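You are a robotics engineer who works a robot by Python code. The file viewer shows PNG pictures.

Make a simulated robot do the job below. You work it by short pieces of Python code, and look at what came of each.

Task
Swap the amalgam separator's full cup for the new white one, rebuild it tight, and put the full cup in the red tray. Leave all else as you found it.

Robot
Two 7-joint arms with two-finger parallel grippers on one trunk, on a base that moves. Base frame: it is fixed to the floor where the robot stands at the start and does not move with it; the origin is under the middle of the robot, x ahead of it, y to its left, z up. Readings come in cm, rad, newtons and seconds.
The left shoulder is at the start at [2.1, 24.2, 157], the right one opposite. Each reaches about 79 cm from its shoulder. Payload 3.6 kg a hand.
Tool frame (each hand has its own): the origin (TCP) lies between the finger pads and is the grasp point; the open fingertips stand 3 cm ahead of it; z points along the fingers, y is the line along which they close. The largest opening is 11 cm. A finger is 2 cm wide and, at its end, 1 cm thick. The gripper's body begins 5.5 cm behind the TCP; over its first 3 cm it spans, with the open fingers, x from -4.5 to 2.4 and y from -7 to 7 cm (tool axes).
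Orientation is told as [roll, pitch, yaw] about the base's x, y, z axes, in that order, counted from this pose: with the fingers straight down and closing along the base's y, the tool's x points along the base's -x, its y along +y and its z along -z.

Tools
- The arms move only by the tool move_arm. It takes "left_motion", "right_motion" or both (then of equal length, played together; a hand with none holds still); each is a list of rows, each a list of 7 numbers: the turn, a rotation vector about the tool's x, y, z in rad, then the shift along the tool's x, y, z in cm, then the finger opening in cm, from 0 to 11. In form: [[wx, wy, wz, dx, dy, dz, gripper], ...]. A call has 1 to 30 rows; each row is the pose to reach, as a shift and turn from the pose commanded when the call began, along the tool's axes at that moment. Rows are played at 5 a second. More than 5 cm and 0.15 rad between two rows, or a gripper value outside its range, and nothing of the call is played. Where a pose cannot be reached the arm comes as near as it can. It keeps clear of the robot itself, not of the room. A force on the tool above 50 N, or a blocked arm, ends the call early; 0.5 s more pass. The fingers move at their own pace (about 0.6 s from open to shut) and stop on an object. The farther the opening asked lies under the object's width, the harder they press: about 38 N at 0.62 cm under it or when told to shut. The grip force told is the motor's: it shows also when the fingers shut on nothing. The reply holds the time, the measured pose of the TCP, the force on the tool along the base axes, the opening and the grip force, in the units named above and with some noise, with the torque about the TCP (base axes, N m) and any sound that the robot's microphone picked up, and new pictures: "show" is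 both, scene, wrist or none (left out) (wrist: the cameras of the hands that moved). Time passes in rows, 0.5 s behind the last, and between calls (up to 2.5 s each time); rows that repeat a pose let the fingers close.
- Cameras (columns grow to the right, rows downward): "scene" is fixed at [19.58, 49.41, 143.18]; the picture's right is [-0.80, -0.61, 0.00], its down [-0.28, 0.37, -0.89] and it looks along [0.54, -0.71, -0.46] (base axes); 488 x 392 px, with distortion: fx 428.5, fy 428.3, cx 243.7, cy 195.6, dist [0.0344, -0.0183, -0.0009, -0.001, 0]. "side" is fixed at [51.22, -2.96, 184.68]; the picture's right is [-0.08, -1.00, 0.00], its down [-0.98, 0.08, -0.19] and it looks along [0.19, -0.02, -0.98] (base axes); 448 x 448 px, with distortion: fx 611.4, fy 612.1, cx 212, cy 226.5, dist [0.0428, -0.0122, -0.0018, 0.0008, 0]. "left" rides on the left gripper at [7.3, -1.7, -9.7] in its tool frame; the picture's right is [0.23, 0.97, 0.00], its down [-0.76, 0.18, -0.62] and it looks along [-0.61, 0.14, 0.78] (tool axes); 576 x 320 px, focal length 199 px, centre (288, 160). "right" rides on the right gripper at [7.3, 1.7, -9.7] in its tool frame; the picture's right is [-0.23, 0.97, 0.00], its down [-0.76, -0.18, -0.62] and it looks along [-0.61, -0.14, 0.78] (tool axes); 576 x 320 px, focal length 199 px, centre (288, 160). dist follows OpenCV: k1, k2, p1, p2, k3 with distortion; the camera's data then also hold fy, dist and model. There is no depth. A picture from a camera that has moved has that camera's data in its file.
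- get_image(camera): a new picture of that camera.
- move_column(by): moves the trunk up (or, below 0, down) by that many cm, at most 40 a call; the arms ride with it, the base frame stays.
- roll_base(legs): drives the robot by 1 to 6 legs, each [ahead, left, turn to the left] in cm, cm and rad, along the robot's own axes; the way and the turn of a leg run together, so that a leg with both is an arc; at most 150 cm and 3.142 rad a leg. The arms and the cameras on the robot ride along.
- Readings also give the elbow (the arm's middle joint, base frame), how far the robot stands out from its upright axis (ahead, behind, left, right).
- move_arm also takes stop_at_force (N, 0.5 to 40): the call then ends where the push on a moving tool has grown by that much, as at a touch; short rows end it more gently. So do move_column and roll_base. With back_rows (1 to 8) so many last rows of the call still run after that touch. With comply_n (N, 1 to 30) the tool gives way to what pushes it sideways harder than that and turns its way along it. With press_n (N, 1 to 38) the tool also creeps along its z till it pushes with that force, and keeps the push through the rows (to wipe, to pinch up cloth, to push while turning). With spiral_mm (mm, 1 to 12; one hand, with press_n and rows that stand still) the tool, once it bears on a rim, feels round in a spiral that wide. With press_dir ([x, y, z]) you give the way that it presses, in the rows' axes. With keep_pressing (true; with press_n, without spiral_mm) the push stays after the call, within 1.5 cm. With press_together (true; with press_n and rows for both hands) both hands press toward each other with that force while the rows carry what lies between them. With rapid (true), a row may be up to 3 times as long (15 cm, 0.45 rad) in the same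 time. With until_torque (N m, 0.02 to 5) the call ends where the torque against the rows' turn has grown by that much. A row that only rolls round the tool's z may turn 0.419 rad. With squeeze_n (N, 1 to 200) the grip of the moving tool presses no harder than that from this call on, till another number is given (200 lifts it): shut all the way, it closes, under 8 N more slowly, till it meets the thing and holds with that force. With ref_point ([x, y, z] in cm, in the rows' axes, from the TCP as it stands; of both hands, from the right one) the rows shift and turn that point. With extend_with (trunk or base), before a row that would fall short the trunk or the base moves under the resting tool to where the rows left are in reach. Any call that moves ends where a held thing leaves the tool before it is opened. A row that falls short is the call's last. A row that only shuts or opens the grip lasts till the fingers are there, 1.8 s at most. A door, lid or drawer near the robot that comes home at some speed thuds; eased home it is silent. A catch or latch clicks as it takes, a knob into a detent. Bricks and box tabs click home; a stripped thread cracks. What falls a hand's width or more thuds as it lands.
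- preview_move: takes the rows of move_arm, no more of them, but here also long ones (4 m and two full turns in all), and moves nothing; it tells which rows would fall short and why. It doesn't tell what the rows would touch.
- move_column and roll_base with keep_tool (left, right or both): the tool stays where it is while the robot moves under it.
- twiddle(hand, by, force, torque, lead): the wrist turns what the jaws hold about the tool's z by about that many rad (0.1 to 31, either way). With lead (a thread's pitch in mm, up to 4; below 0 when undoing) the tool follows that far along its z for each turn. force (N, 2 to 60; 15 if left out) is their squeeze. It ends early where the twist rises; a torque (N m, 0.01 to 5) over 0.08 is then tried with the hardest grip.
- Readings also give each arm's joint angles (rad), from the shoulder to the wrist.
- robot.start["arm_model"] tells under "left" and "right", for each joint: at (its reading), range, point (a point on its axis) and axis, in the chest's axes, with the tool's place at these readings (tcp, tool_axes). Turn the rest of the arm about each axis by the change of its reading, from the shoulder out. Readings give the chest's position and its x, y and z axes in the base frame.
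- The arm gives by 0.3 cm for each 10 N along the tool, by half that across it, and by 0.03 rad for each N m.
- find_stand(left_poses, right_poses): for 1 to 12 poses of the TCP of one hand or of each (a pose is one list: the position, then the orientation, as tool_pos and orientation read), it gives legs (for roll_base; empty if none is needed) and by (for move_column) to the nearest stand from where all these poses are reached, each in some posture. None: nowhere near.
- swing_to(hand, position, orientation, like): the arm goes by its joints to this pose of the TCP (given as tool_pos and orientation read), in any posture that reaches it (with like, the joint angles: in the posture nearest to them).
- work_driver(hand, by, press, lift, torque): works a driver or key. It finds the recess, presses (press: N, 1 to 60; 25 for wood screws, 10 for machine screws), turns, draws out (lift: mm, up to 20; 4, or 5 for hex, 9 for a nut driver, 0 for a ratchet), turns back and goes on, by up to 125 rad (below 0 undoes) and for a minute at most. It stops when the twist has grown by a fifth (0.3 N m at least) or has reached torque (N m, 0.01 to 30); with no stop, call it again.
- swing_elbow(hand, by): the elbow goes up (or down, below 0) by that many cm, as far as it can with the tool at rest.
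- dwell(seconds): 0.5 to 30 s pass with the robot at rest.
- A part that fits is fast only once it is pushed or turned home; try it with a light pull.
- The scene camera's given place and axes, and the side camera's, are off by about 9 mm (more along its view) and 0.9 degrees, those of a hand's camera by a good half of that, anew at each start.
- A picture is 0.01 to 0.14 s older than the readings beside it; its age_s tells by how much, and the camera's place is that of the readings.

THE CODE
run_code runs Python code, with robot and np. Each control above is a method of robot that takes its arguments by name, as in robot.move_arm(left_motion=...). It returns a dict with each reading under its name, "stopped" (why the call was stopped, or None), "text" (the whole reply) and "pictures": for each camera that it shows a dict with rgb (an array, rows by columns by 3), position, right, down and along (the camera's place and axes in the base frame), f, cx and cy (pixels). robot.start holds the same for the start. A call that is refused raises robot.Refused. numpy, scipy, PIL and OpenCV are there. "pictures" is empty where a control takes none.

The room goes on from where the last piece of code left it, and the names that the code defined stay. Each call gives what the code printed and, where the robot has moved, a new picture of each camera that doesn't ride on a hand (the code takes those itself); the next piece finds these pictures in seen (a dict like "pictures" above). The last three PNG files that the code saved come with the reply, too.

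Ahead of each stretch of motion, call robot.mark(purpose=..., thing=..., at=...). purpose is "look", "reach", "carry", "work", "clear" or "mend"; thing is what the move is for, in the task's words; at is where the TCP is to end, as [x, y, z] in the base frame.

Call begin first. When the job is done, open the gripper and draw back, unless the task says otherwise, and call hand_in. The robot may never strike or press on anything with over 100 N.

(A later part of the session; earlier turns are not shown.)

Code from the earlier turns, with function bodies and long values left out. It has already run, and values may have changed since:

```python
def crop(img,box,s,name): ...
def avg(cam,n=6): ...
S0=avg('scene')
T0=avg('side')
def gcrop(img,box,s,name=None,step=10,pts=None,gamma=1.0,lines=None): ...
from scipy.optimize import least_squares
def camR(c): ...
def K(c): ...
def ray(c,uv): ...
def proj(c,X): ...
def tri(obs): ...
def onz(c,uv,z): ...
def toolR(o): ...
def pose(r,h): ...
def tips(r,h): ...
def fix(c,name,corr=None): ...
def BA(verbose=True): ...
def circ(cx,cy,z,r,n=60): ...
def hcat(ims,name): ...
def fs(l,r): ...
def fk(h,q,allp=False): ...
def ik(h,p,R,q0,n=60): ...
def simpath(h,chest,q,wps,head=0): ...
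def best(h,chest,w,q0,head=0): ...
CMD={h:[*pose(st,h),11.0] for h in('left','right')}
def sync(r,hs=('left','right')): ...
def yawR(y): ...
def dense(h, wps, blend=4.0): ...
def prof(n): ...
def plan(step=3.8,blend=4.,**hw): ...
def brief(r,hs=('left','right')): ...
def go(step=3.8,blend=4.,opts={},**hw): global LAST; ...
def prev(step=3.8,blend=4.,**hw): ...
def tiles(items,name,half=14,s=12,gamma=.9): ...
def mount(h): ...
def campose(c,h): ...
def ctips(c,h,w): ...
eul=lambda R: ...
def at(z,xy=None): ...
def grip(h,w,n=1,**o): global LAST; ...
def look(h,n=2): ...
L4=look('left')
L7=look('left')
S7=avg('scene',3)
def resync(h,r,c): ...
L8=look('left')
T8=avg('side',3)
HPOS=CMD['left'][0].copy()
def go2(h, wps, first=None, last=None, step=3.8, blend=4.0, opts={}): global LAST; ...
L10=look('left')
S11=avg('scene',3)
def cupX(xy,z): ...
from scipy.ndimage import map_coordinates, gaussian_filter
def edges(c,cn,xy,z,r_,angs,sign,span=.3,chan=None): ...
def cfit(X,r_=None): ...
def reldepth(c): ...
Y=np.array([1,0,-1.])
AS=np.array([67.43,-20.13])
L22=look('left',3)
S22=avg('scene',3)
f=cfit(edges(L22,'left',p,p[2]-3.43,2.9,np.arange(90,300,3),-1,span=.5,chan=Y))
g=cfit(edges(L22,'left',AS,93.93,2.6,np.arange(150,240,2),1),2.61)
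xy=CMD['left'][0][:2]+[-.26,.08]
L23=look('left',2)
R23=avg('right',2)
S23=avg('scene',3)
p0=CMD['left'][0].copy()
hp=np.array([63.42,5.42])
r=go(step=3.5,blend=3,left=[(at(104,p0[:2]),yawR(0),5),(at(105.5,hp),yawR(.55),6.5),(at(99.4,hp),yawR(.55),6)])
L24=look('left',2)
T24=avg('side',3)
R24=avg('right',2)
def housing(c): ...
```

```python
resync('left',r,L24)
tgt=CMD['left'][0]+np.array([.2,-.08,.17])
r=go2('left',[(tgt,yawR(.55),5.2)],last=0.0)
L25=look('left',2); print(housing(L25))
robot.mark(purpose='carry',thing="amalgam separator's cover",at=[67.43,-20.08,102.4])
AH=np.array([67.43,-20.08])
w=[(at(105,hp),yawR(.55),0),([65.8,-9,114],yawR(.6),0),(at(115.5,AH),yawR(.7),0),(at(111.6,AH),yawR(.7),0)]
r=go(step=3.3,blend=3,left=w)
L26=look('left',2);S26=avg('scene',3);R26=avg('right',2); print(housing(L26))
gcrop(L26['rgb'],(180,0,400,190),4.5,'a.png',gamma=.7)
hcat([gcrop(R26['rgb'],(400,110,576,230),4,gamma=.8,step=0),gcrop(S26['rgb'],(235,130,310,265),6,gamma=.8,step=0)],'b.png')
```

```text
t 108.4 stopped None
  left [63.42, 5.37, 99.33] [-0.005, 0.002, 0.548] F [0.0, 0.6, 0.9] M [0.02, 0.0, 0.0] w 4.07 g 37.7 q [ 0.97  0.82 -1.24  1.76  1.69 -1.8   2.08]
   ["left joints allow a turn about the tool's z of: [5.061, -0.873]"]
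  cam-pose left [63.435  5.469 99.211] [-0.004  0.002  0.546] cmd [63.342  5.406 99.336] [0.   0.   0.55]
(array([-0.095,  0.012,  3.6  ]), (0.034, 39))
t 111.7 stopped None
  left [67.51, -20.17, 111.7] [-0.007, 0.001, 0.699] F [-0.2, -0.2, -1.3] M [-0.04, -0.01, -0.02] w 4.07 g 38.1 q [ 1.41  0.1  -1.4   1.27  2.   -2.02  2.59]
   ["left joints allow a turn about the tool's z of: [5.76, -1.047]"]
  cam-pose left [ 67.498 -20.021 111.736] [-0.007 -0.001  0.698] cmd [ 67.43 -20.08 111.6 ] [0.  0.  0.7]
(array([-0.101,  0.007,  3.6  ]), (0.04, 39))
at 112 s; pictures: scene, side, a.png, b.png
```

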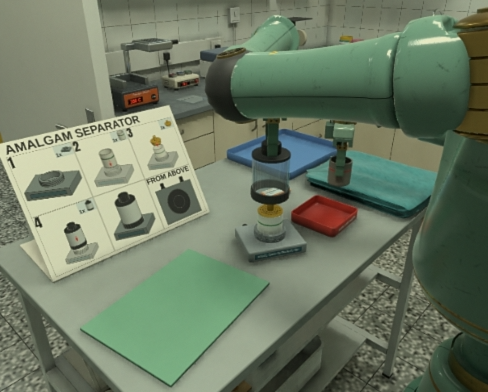

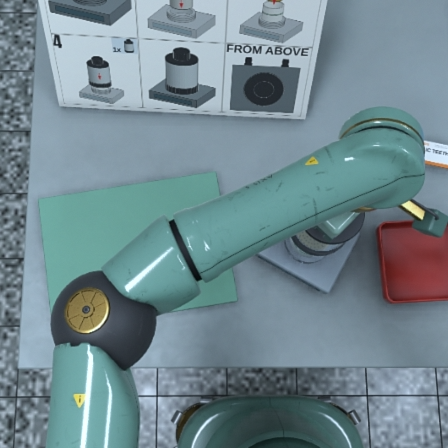

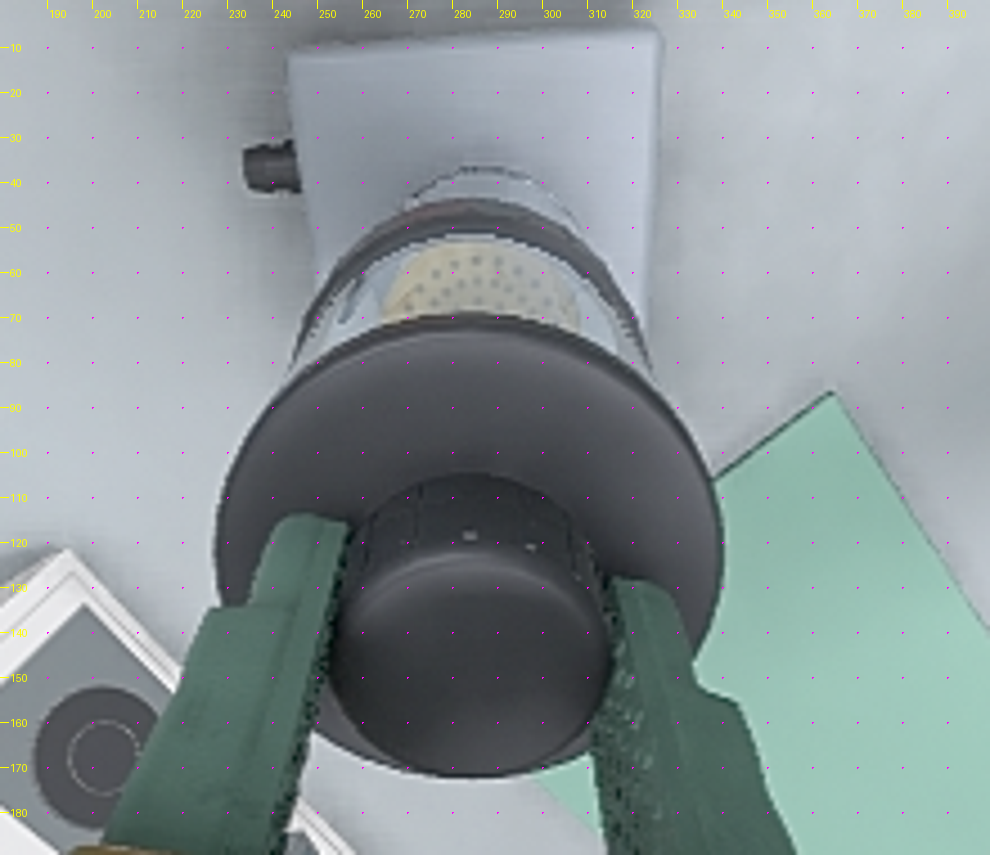

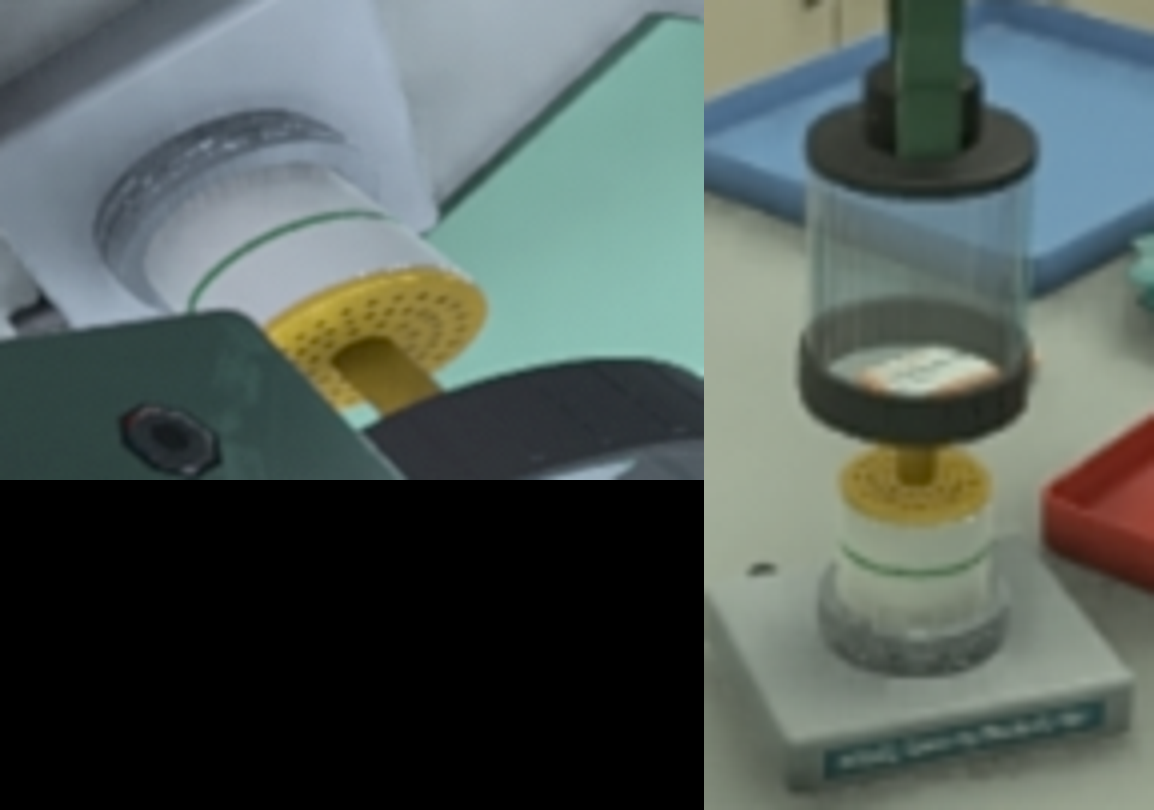

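```python
r=go(step=2,left=[(at(104.0,AH+[-.03,0]),yawR(.7),0)])
L27=look('left',2);S27=avg('scene',3);R27=avg('right',2); print(housing(L27))
hcat([gcrop(x['rgb'],(180,0,400,190),3.2,gamma=.7,step=20) for x in(L7,L27)],'a.png')
hcat([gcrop(x['rgb'],(240,170,300,255),10,gamma=.7,step=5) for x in(S7,S27)],'b.png')
gcrop(R27['rgb'],(400,110,576,230),6,'c.png',gamma=.7,step=0)
```

```text
t 113.2 stopped None
  left [67.6, -20.05, 104.07] [-0.007, 0.001, 0.699] F [-0.4, -0.3, -1.3] M [-0.04, 0.02, -0.03] w 4.07 g 38.1 q [ 1.25  0.08 -1.4   1.19  1.79 -1.89  2.47]
   ["left joints allow a turn about the tool's z of: [5.411, -0.524]"]
  cam-pose left [ 67.52  -20.025 104.095] [-0.006  0.001  0.698] cmd [ 67.4  -20.08 104.  ] [0.  0.  0.7]
(array([-0.121,  0.02 ,  3.6  ]), (0.037, 40))
at 113 s; pictures: scene, side, a.png, b.png, c.png
```

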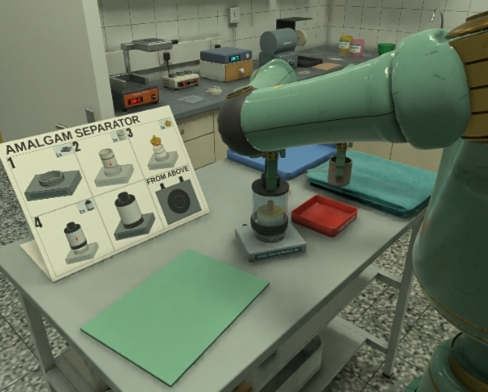

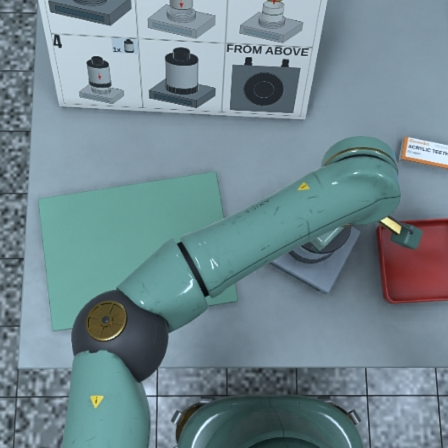

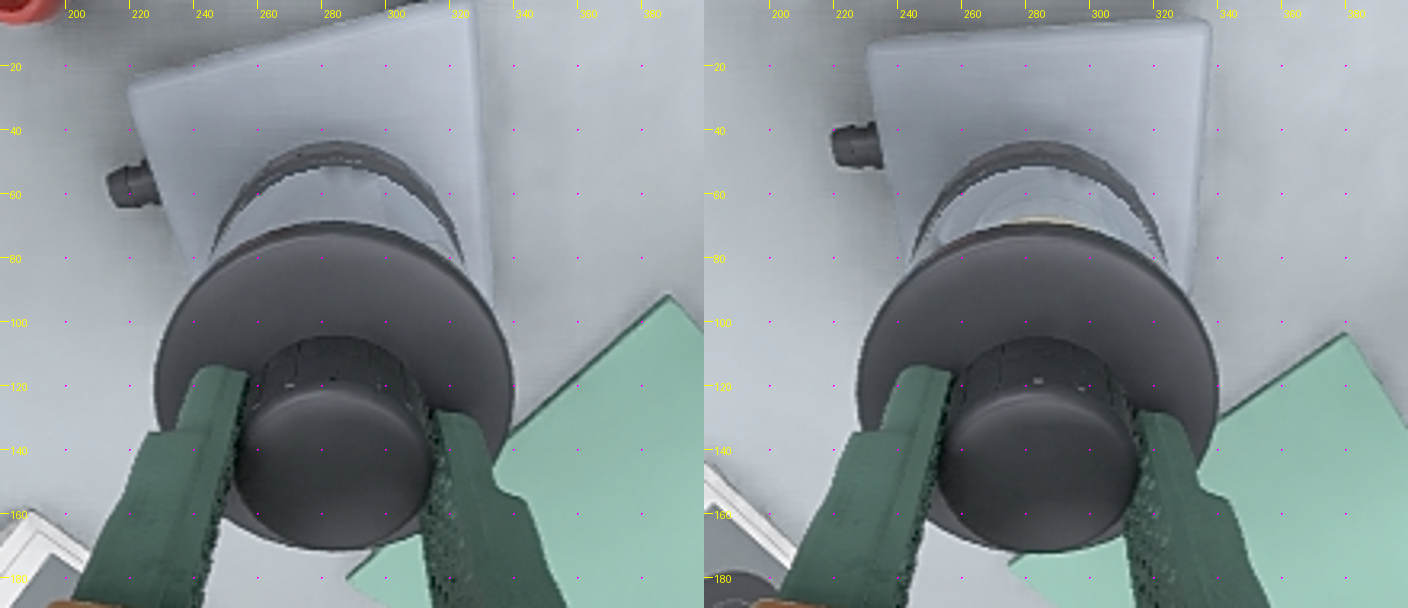

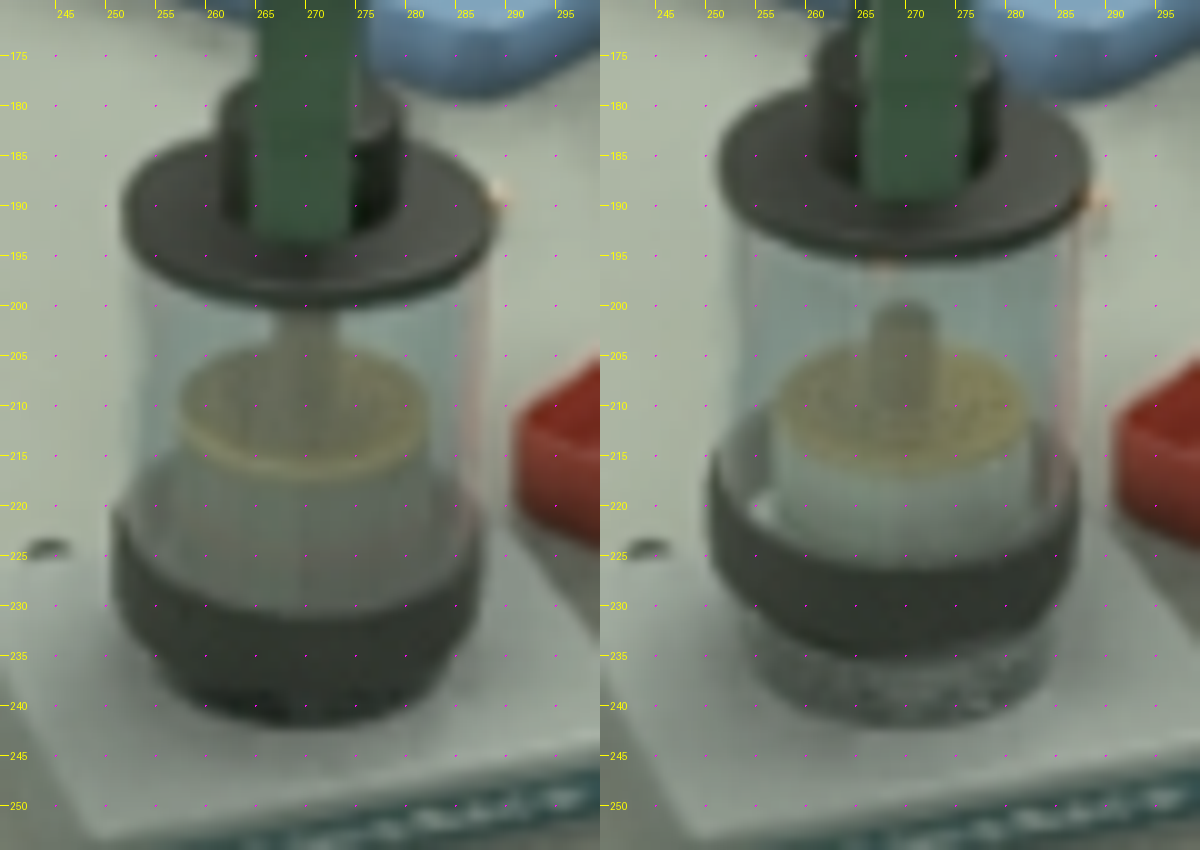

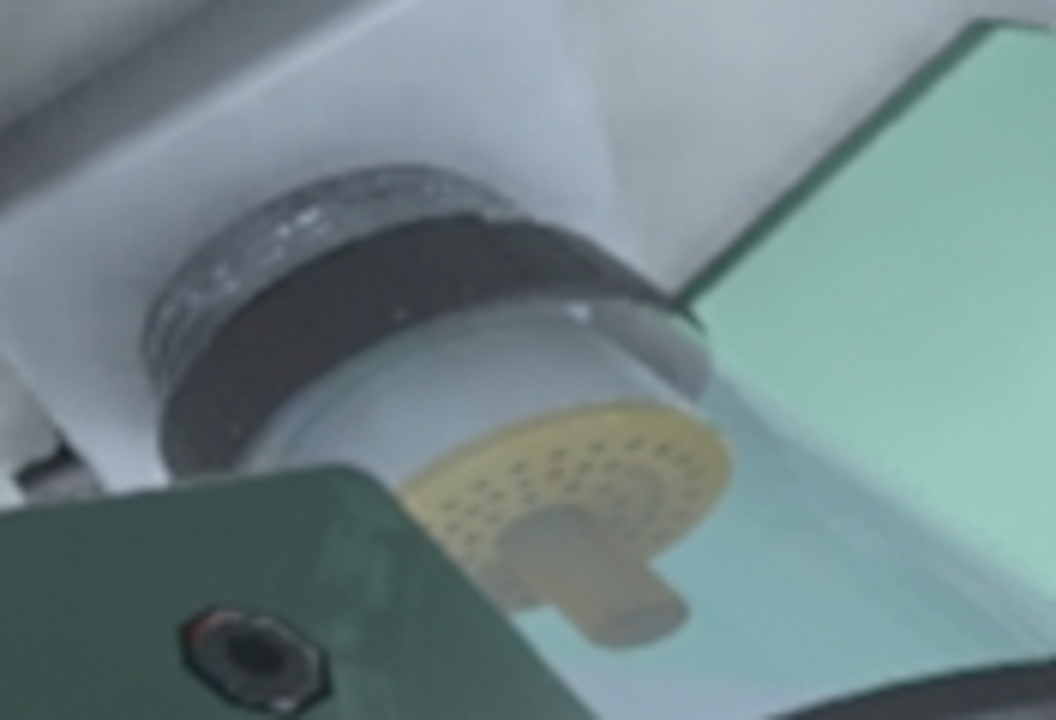

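```python
xy=CMD['left'][0][:2]+[-.13,-.04]
r=go(step=.35,blend=.1,left=[(at(103.7,xy),yawR(.7),0),(at(101.7,xy),yawR(.7),0)],opts=dict(stop_at_force=7))
L28=look('left',2);S28=avg('scene',3);R28=avg('right',2); print(housing(L28))
hcat([gcrop(x['rgb'],(245,170,295,255),9,gamma=.7,step=5) for x in(S0,S7,S28)],'b.png')
gcrop(R28['rgb'],(400,110,576,230),6,'c.png',gamma=.7,step=0)
```

```text
t 115.3 stopped stopped in row 8 (left hand): the force on the tool changed by as much as was asked; the commanded pose now lies on the row's line, as far along as the tool got
  left [67.4, -20.04, 102.39] [-0.001, -0.002, 0.698] F [-2.0, 5.5, -0.5] M [0.0, -0.03, -0.02] w 4.07 g 37.8 q [ 1.22  0.06 -1.41  1.16  1.75 -1.86  2.44]
   ["left joints allow a turn about the tool's z of: [5.411, -0.524]", "stopped in row 8 (left hand): the force on the tool changed by as much as was asked; the commanded pose now lies on the row's line, as far along as the tool got"]
  cam-pose left [ 67.27  -20.205 102.4  ] [-0.    -0.     0.696] cmd [ 67.4  -20.04 102.39] [-0.001 -0.002  0.698]
(array([-0.116,  0.032,  3.6  ]), (0.028, 39))
at 115 s; pictures: scene, side, b.png, c.png
```

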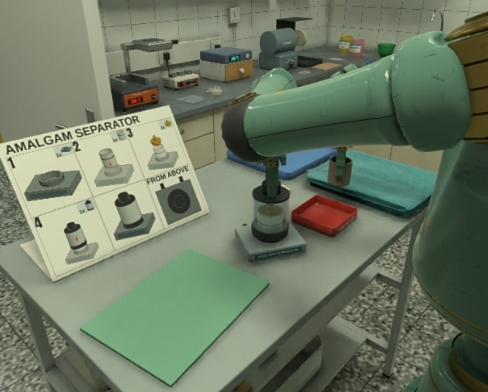

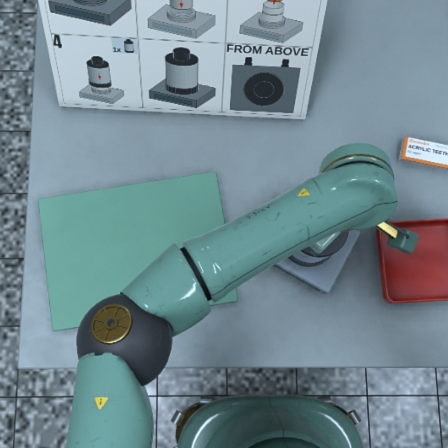

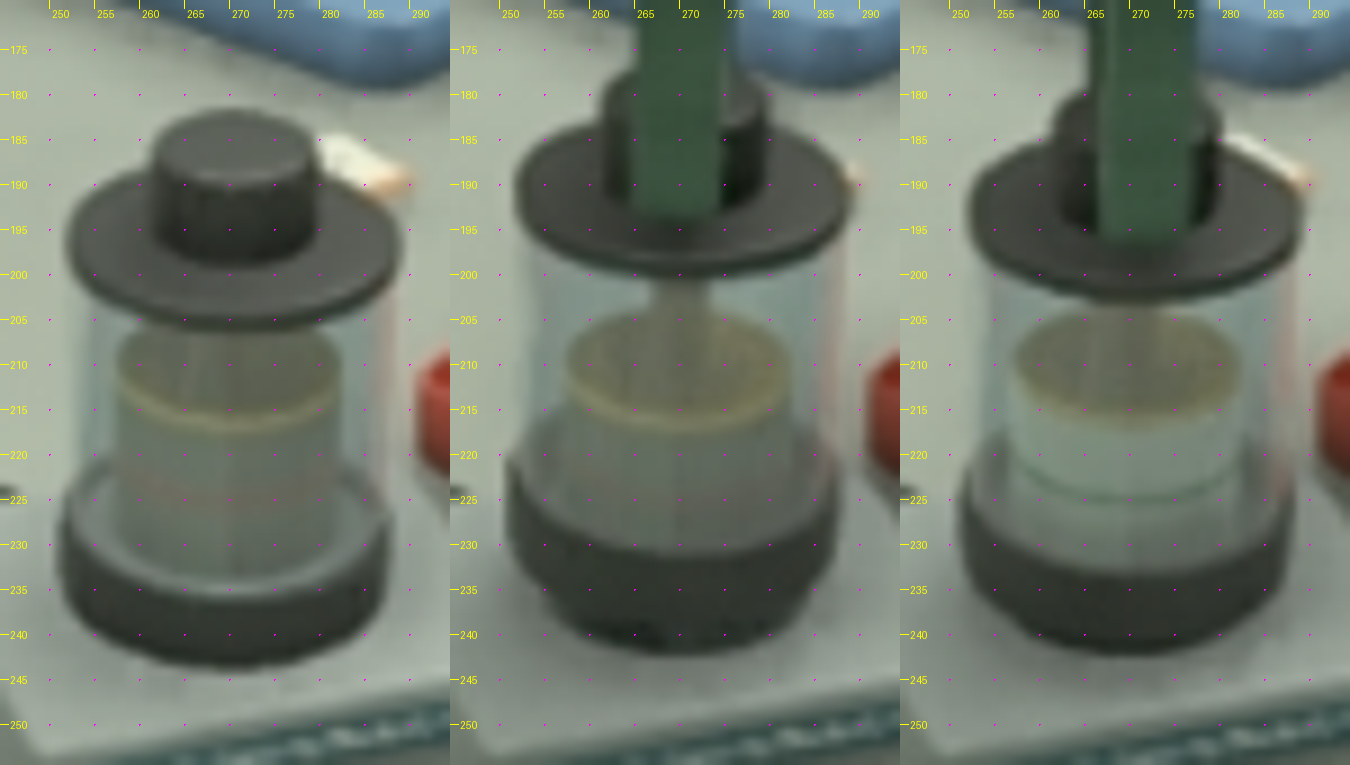

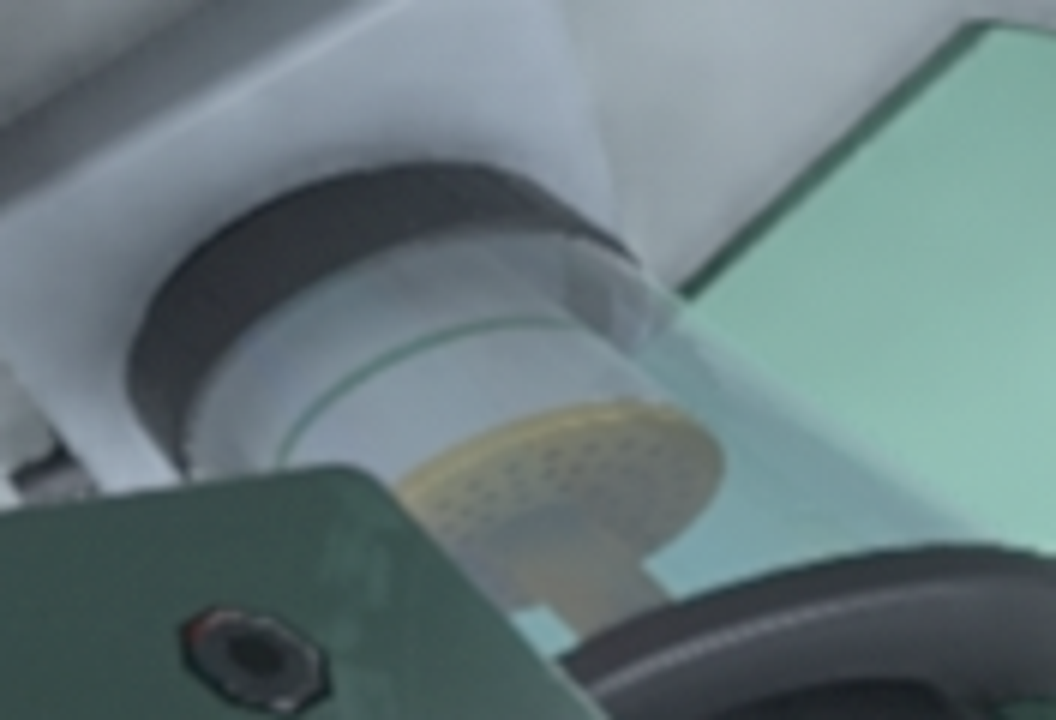

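```python
resync('left',r,L28)
robot.mark(purpose='work',thing="amalgam separator's cover",at=[67.35,-20.08,101.55])
d=CMD['left'][1].T@np.array([-.02,.07,0])
angs=[.1,.24]+list(np.arange(.5,4.75,.3))+[4.85]
rows=[[0,0,float(a),float(d[0]),float(d[1]),0,0] for a in angs]
r=robot.move_arm(left_motion=rows,press_n=5,until_torque=0.45); brief(r,['left'])
L29=look('left',2);S29=avg('scene',3); print(housing(L29))
hcat([gcrop(x['rgb'],(245,170,295,255),9,gamma=.7,step=5) for x in(S0,S28,S29)],'b.png')
```

```text
t 119.4 stopped None
  left [67.2, -20.19, 102.0] [0.001, 0.0, 2.128] F [-0.9, 3.2, 3.9] M [-0.01, 0.04, 0.06] w 4.07 g 38.2 q [ 1.1   0.03 -1.21  1.15  1.64 -2.02 -2.4 ]
   ["left joints allow a turn about the tool's z of: [0.524, -5.411]"]
  cam-pose left [ 67.308 -20.12  102.036] [ 0.    -0.001  2.128] cmd [ 67.335 -20.122 102.395] [-0.001 -0.001  0.697]
(array([-0.099,  0.017,  3.6  ]), (0.034, 40))
at 119 s; pictures: scene, side, b.png
```

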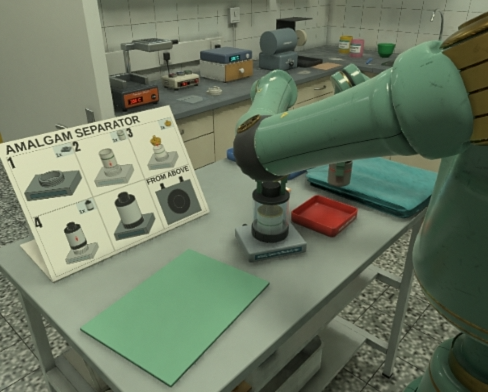

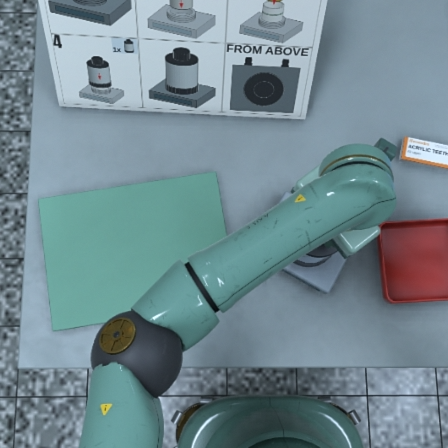

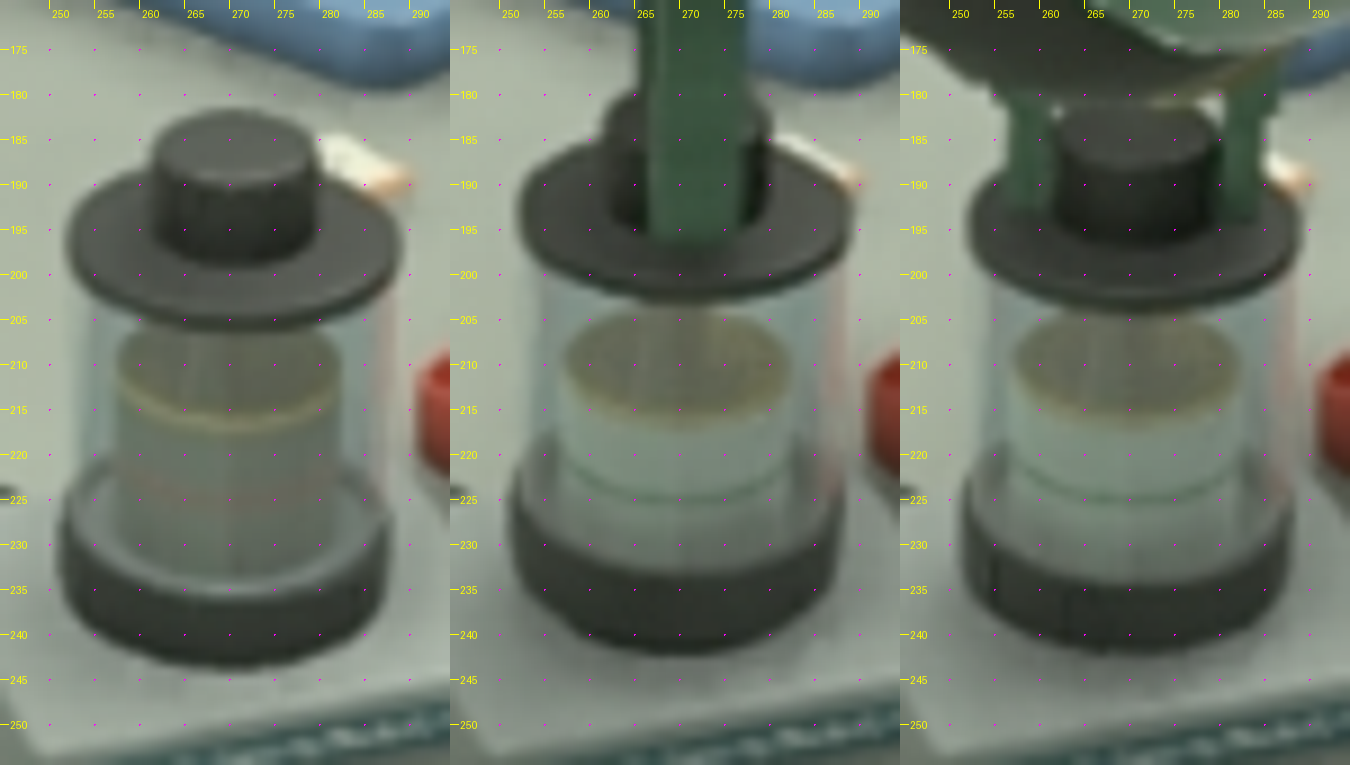

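```python
def regrip(back,shift=(0,0,0)):
    n=int(np.ceil((back-.12)/.4)); d=CMD['left'][1].T@np.array(shift,float); d=[float(x) for x in d]
    rows=[[0,0,0,0,0,0,5.2]]+[[0,0,-float(a),*d,5.2] for a in np.linspace(.12,back,n+1)]
    rows.append(rows[-1][:6]+[0.])
    r=robot.move_arm(left_motion=rows); brief(r,['left']); sync(r,['left']); return r
resync('left',r,L29)
r=regrip(4.85,(0,.03,.1))
L30=look('left',2); print(housing(L30))
rows=[[0,0,float(a),0,0,0,0] for a in angs]
r=robot.move_arm(left_motion=rows,press_n=4,until_torque=0.3); brief(r,['left'])
L31=look('left',2);S31=avg('scene',3); print(housing(L31))
hcat([gcrop(x['rgb'],(245,170,295,255),9,gamma=.7,step=5) for x in(S0,S29,S31)],'b.png')
```

```text
t 124.0 stopped None
  left [67.5, -20.05, 102.1] [-0.003, -0.003, 0.696] F [-0.3, 1.5, 0.4] M [-0.03, -0.01, 0.06] w 4.04 g 37.8 q [ 1.2   0.06 -1.39  1.16  1.73 -1.87  2.44]
   ["left joints allow a turn about the tool's z of: [5.411, -0.524]"]
  cam-pose left [ 67.336 -20.029 102.072] [-0.002 -0.002  0.697] cmd [ 67.5  -20.05 102.1 ] [-0.003 -0.003  0.696]
(array([-0.073,  0.037,  3.6  ]), (0.042, 39))
t 128.0 stopped None
  left [67.26, -19.95, 101.7] [0.0, -0.004, 2.135] F [-2.7, 3.4, 3.0] M [0.21, 0.16, 0.04] w 4.04 g 37.6 q [ 1.1   0.03 -1.22  1.15  1.63 -2.01 -2.4 ]
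   ["left joints allow a turn about the tool's z of: [0.524, -5.411]"]
  cam-pose left [ 67.303 -20.001 101.7  ] [-0.003 -0.003  2.131] cmd [ 67.5  -20.05 102.1 ] [-0.003 -0.003  0.696]
(array([-0.069,  0.03 ,  3.6  ]), (0.05, 39))
at 128 s; pictures: scene, side, b.png
```

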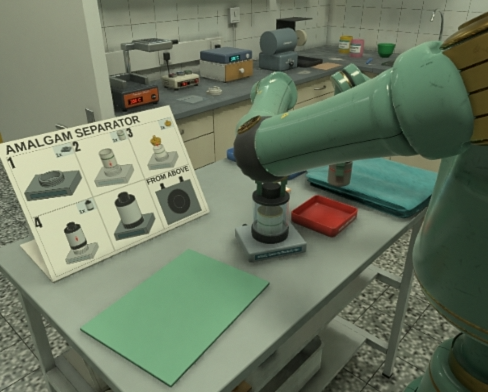

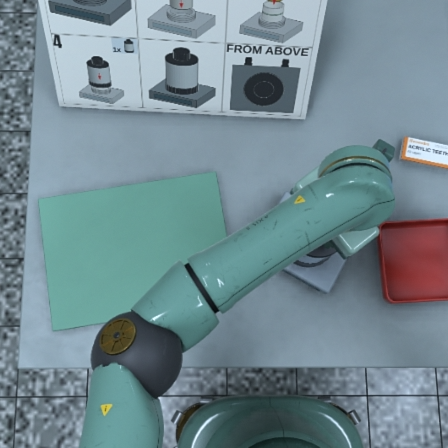

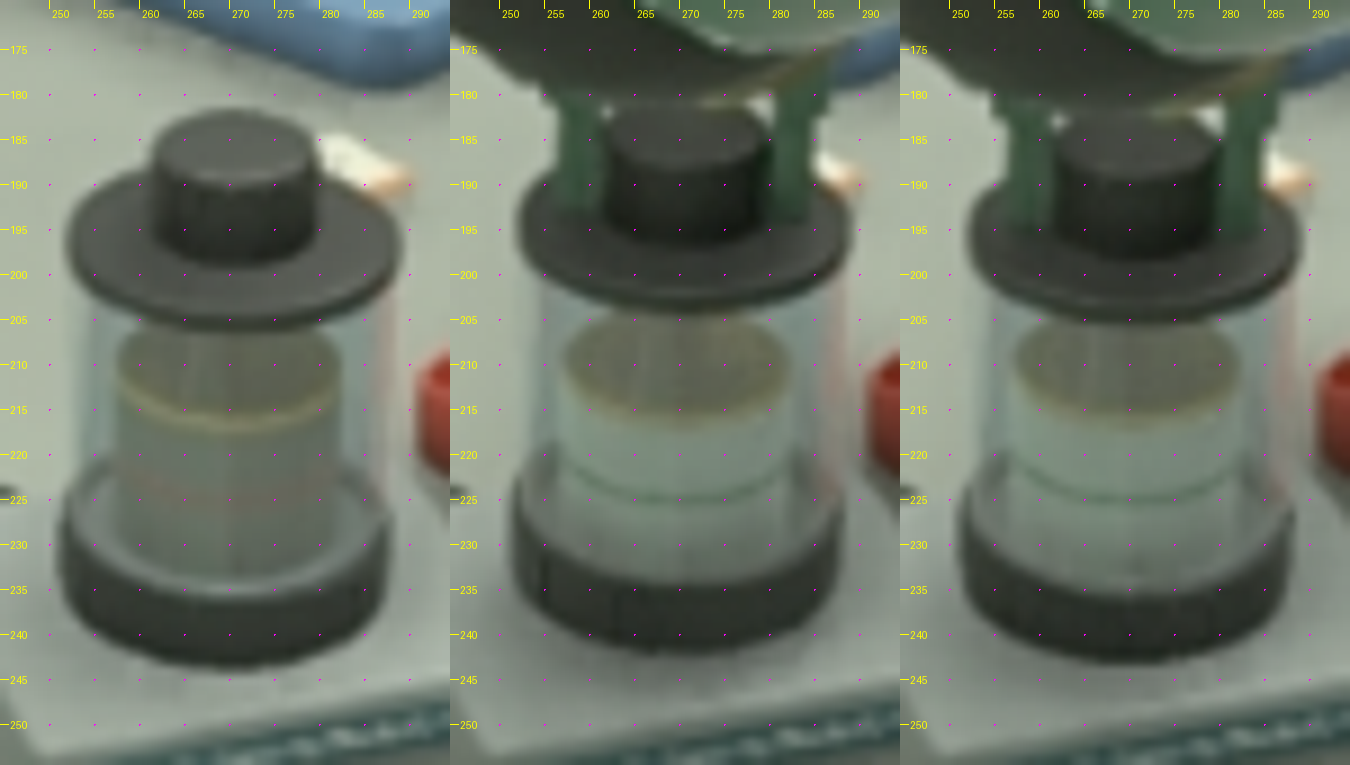

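```python
resync('left',r,L31)
r=regrip(4.3,(0,.0,.12))
angs3=[.1,.24]+list(np.arange(.5,2.05,.3))+list(np.arange(2.15,4.5,.1))
rows=[[0,0,float(a),0,0,0,0] for a in angs3[:30]]
r=robot.move_arm(left_motion=rows,press_n=4,until_torque=0.55); brief(r,['left'])
L32=look('left',2);S32=avg('scene',3); print(housing(L32))
hcat([gcrop(x['rgb'],(245,170,295,255),9,gamma=.7,step=5) for x in(S0,S31,S32)],'b.png')
gcrop(L32['rgb'],(180,0,400,190),4.5,'a.png',gamma=.6)
```

```text
t 132.9 stopped None
  left [67.45, -20.08, 101.81] [0.001, -0.004, 0.15] F [0.8, 1.7, 2.1] M [-0.02, 0.03, 0.01] w 4.08 g 37.9 q [ 1.18  0.05 -1.34  1.15  1.7  -1.91  1.89]
   ["left joints allow a turn about the tool's z of: [4.887, -1.047]"]
t 137.2 stopped stopped in row 17 (left hand): the torque grew by the amount asked; the commanded pose is now the measured one
  left [67.25, -20.11, 101.61] [0.003, 0.002, -2.742] F [0.0, 2.1, 1.6] M [-0.03, -0.11, -0.19] w 4.08 g 37.4 q [ 1.11  0.04 -1.24  1.16  1.64 -1.98 -1.  ]
   ["left joints allow a turn about the tool's z of: [1.92, -4.014]", 'stopped in row 17 (left hand): the torque grew by the amount asked; the commanded pose is now the measured one']
  cam-pose left [ 67.277 -20.103 101.777] [ 0.     0.002 -2.744] cmd [ 67.45 -20.08 101.81] [ 0.001 -0.004  0.15 ]
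(array([0.065, 0.011, 3.6  ]), (0.02, 38))
at 137 s; pictures: scene, side, b.png, a.png
```

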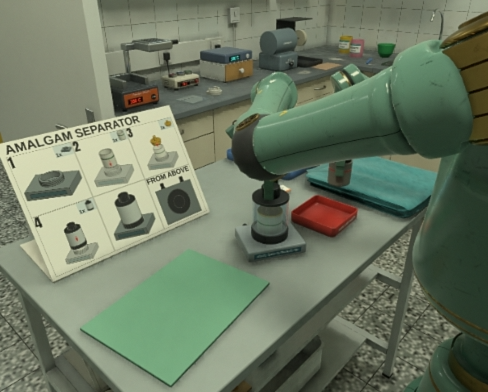

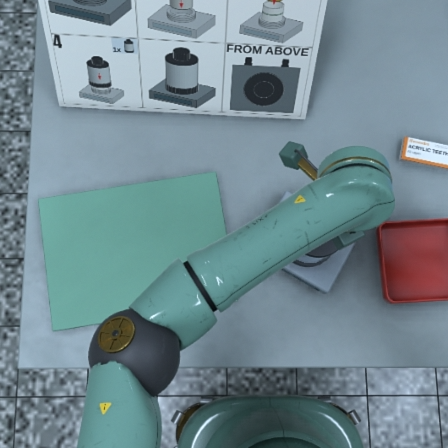

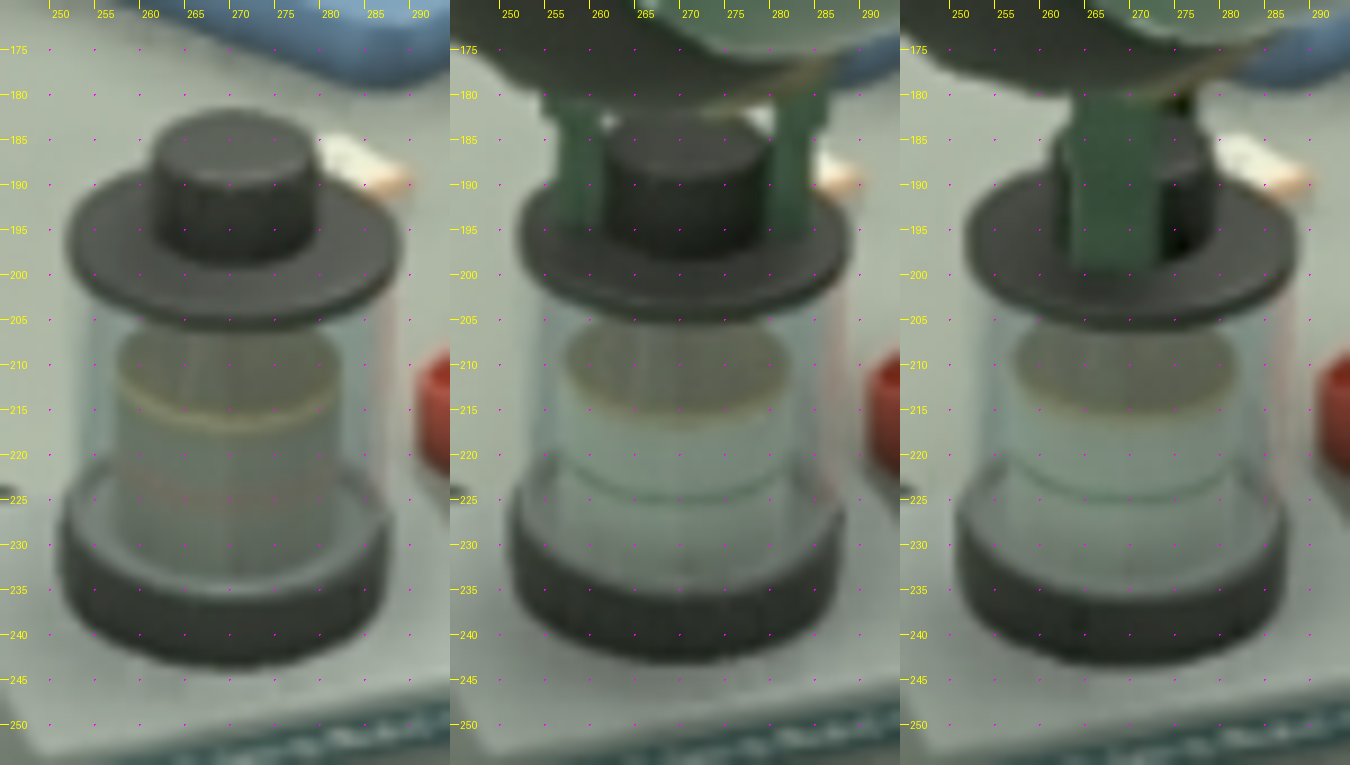

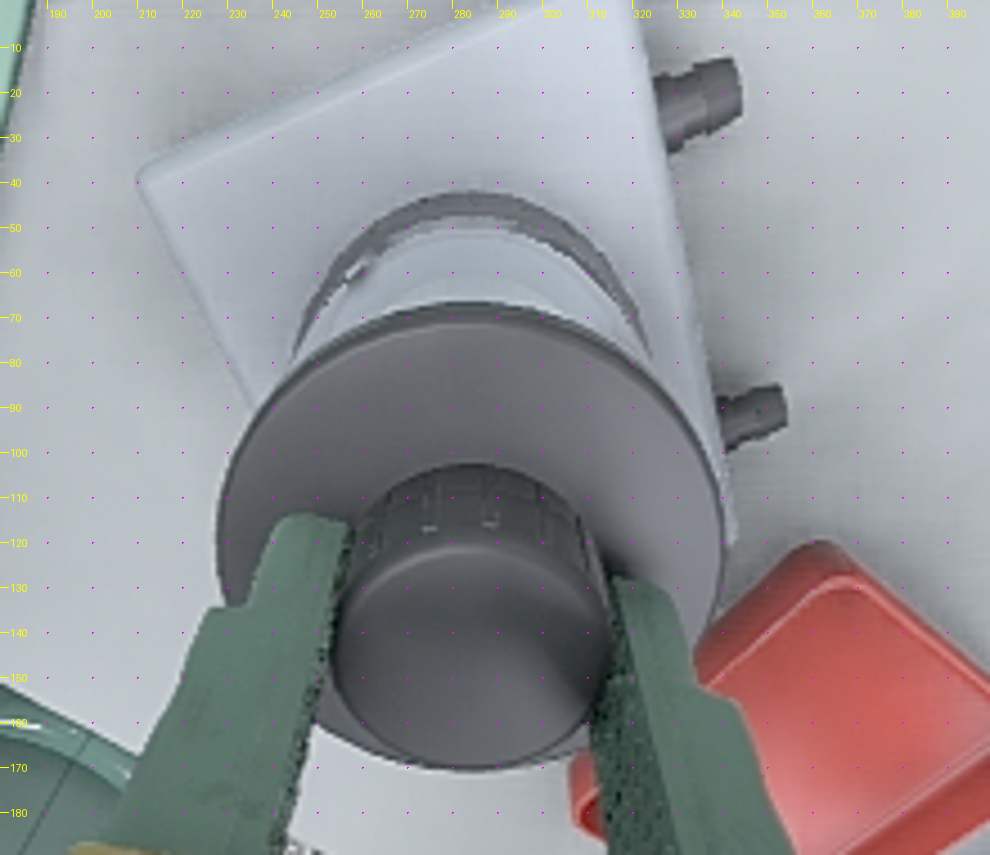

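```python
T32=avg('side',3)
hcat([gcrop(x['rgb'],(228,210,312,268),8,gamma=.8,step=5) for x in(S0,S32)],'a.png')
hcat([gcrop(x['rgb'],(275,235,365,300),7,gamma=.8,step=5) for x in(T0,T32)],'b.png')
def shift(a,b,u,v,h=7):
    A=gaussian_filter(a['rgb'].astype(float).mean(2),.7);B=gaussian_filter(b['rgb'].astype(float).mean(2),.7); yy,xx=np.mgrid[v-h:v+h+1,u-h:u+h+1]
    f=lambda p:(p[2]*map_coordinates(B,[yy+p[1],xx+p[0]],order=3)+p[3]-A[yy,xx]).ravel()
    return least_squares(f,[.01,.01,1,0]).x[:2]
for n,x in(('S11',S11),('S31',S31),('S32',S32)): print(n,[shift(S0,x,*uv) for uv in((240,228),(251,256),(302,246),(255,199),(285,199))])
```

```text
S11 [array([ 0.023, -0.011]), array([-0.21 , -0.243]), array([-0.065,  0.149]), array([ 6.269, -5.562]), array([ 3.526, -1.028])]
S31 [array([ 0.02, -0.05]), array([-0.234, -0.176]), array([-0.082,  0.231]), array([ 0.21 , -0.948]), array([-0.129, -0.895])]
S32 [array([-0.049, -0.25 ]), array([-0.727, -0.342]), array([-0.354,  0.265]), array([-0.115, -0.215]), array([-0.284, -0.2  ])]
at 137 s; pictures: a.png, b.png
```

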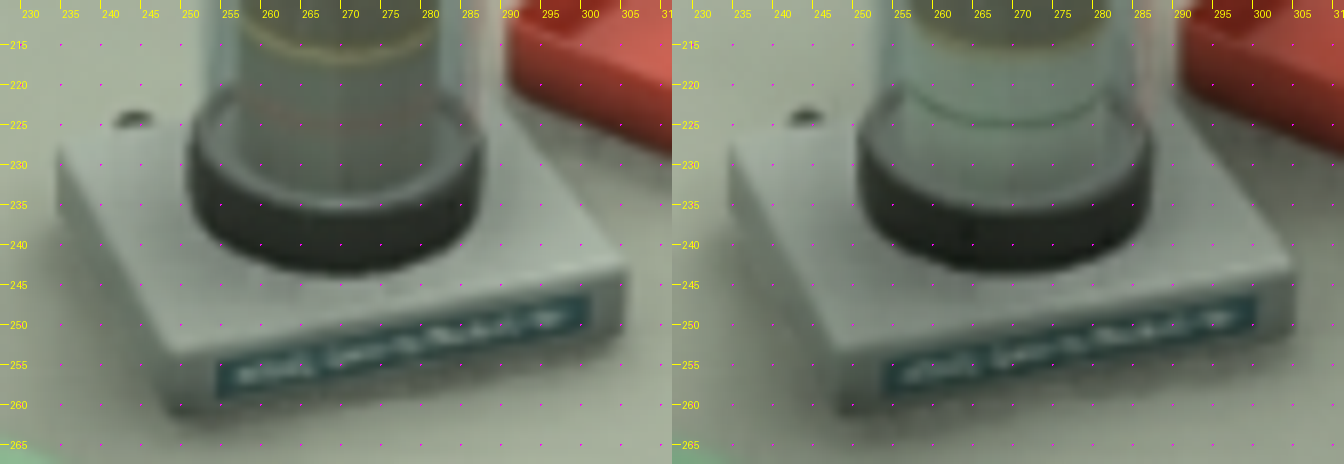

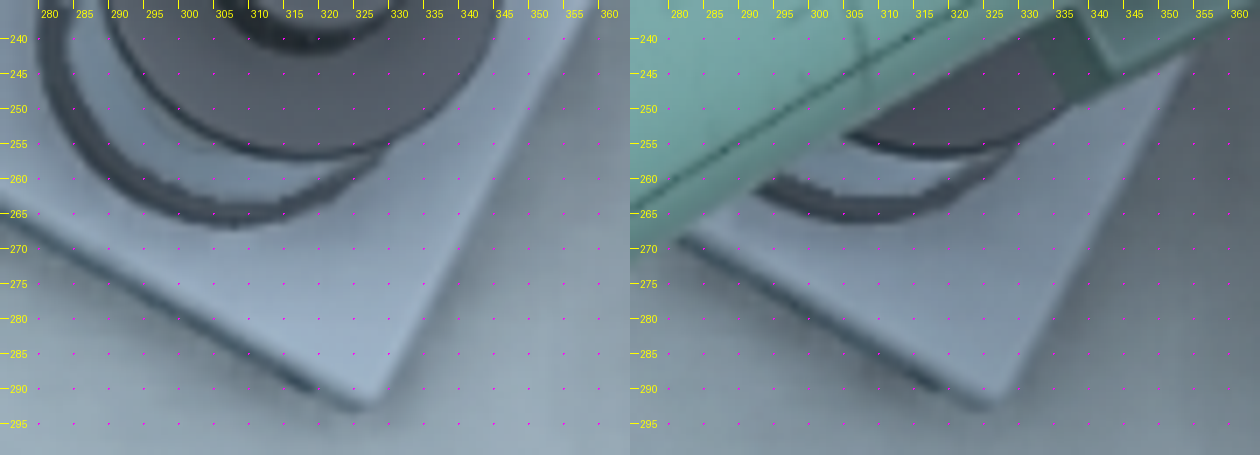

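```python
rows=[[0,0,float(a),0,0,0,0] for a in np.arange(1,26)*.02]
r=robot.move_arm(left_motion=rows,press_n=15,until_torque=0.9); brief(r,['left'])
L33=look('left',2);S33=avg('scene',4); print(housing(L33))
print([shift(S0,S33,*uv) for uv in((240,228),(251,256),(302,246),(255,199),(285,199))])
hcat([gcrop(x['rgb'],(220,30,360,180),5,gamma=.55) for x in(L32,L33)],'a.png')
```

```text
t 138.4 stopped stopped in row 4 (left hand): the torque grew by the amount asked; the commanded pose is now the measured one
  left [67.25, -20.12, 101.6] [0.001, 0.001, -2.754] F [-4.9, 3.3, 1.9] M [-0.04, -0.04, -0.01] w 4.08 g 37.9 q [ 1.11  0.04 -1.24  1.15  1.65 -1.98 -1.01]
   ["left joints allow a turn about the tool's z of: [1.92, -4.014]", 'stopped in row 4 (left hand): the torque grew by the amount asked; the commanded pose is now the measured one']
  cam-pose left [ 67.157 -20.095 101.653] [ 0.001 -0.    -2.755] cmd [ 67.45 -20.08 101.81] [ 0.001 -0.004  0.15 ]
(array([0.05 , 0.019, 3.6  ]), (0.02, 37))
[array([-0.032, -0.257]), array([-0.804, -0.38 ]), array([-0.372,  0.167]), array([-0.107, -0.291]), array([-0.346, -0.253])]
at 138 s; pictures: scene, side, a.png
```

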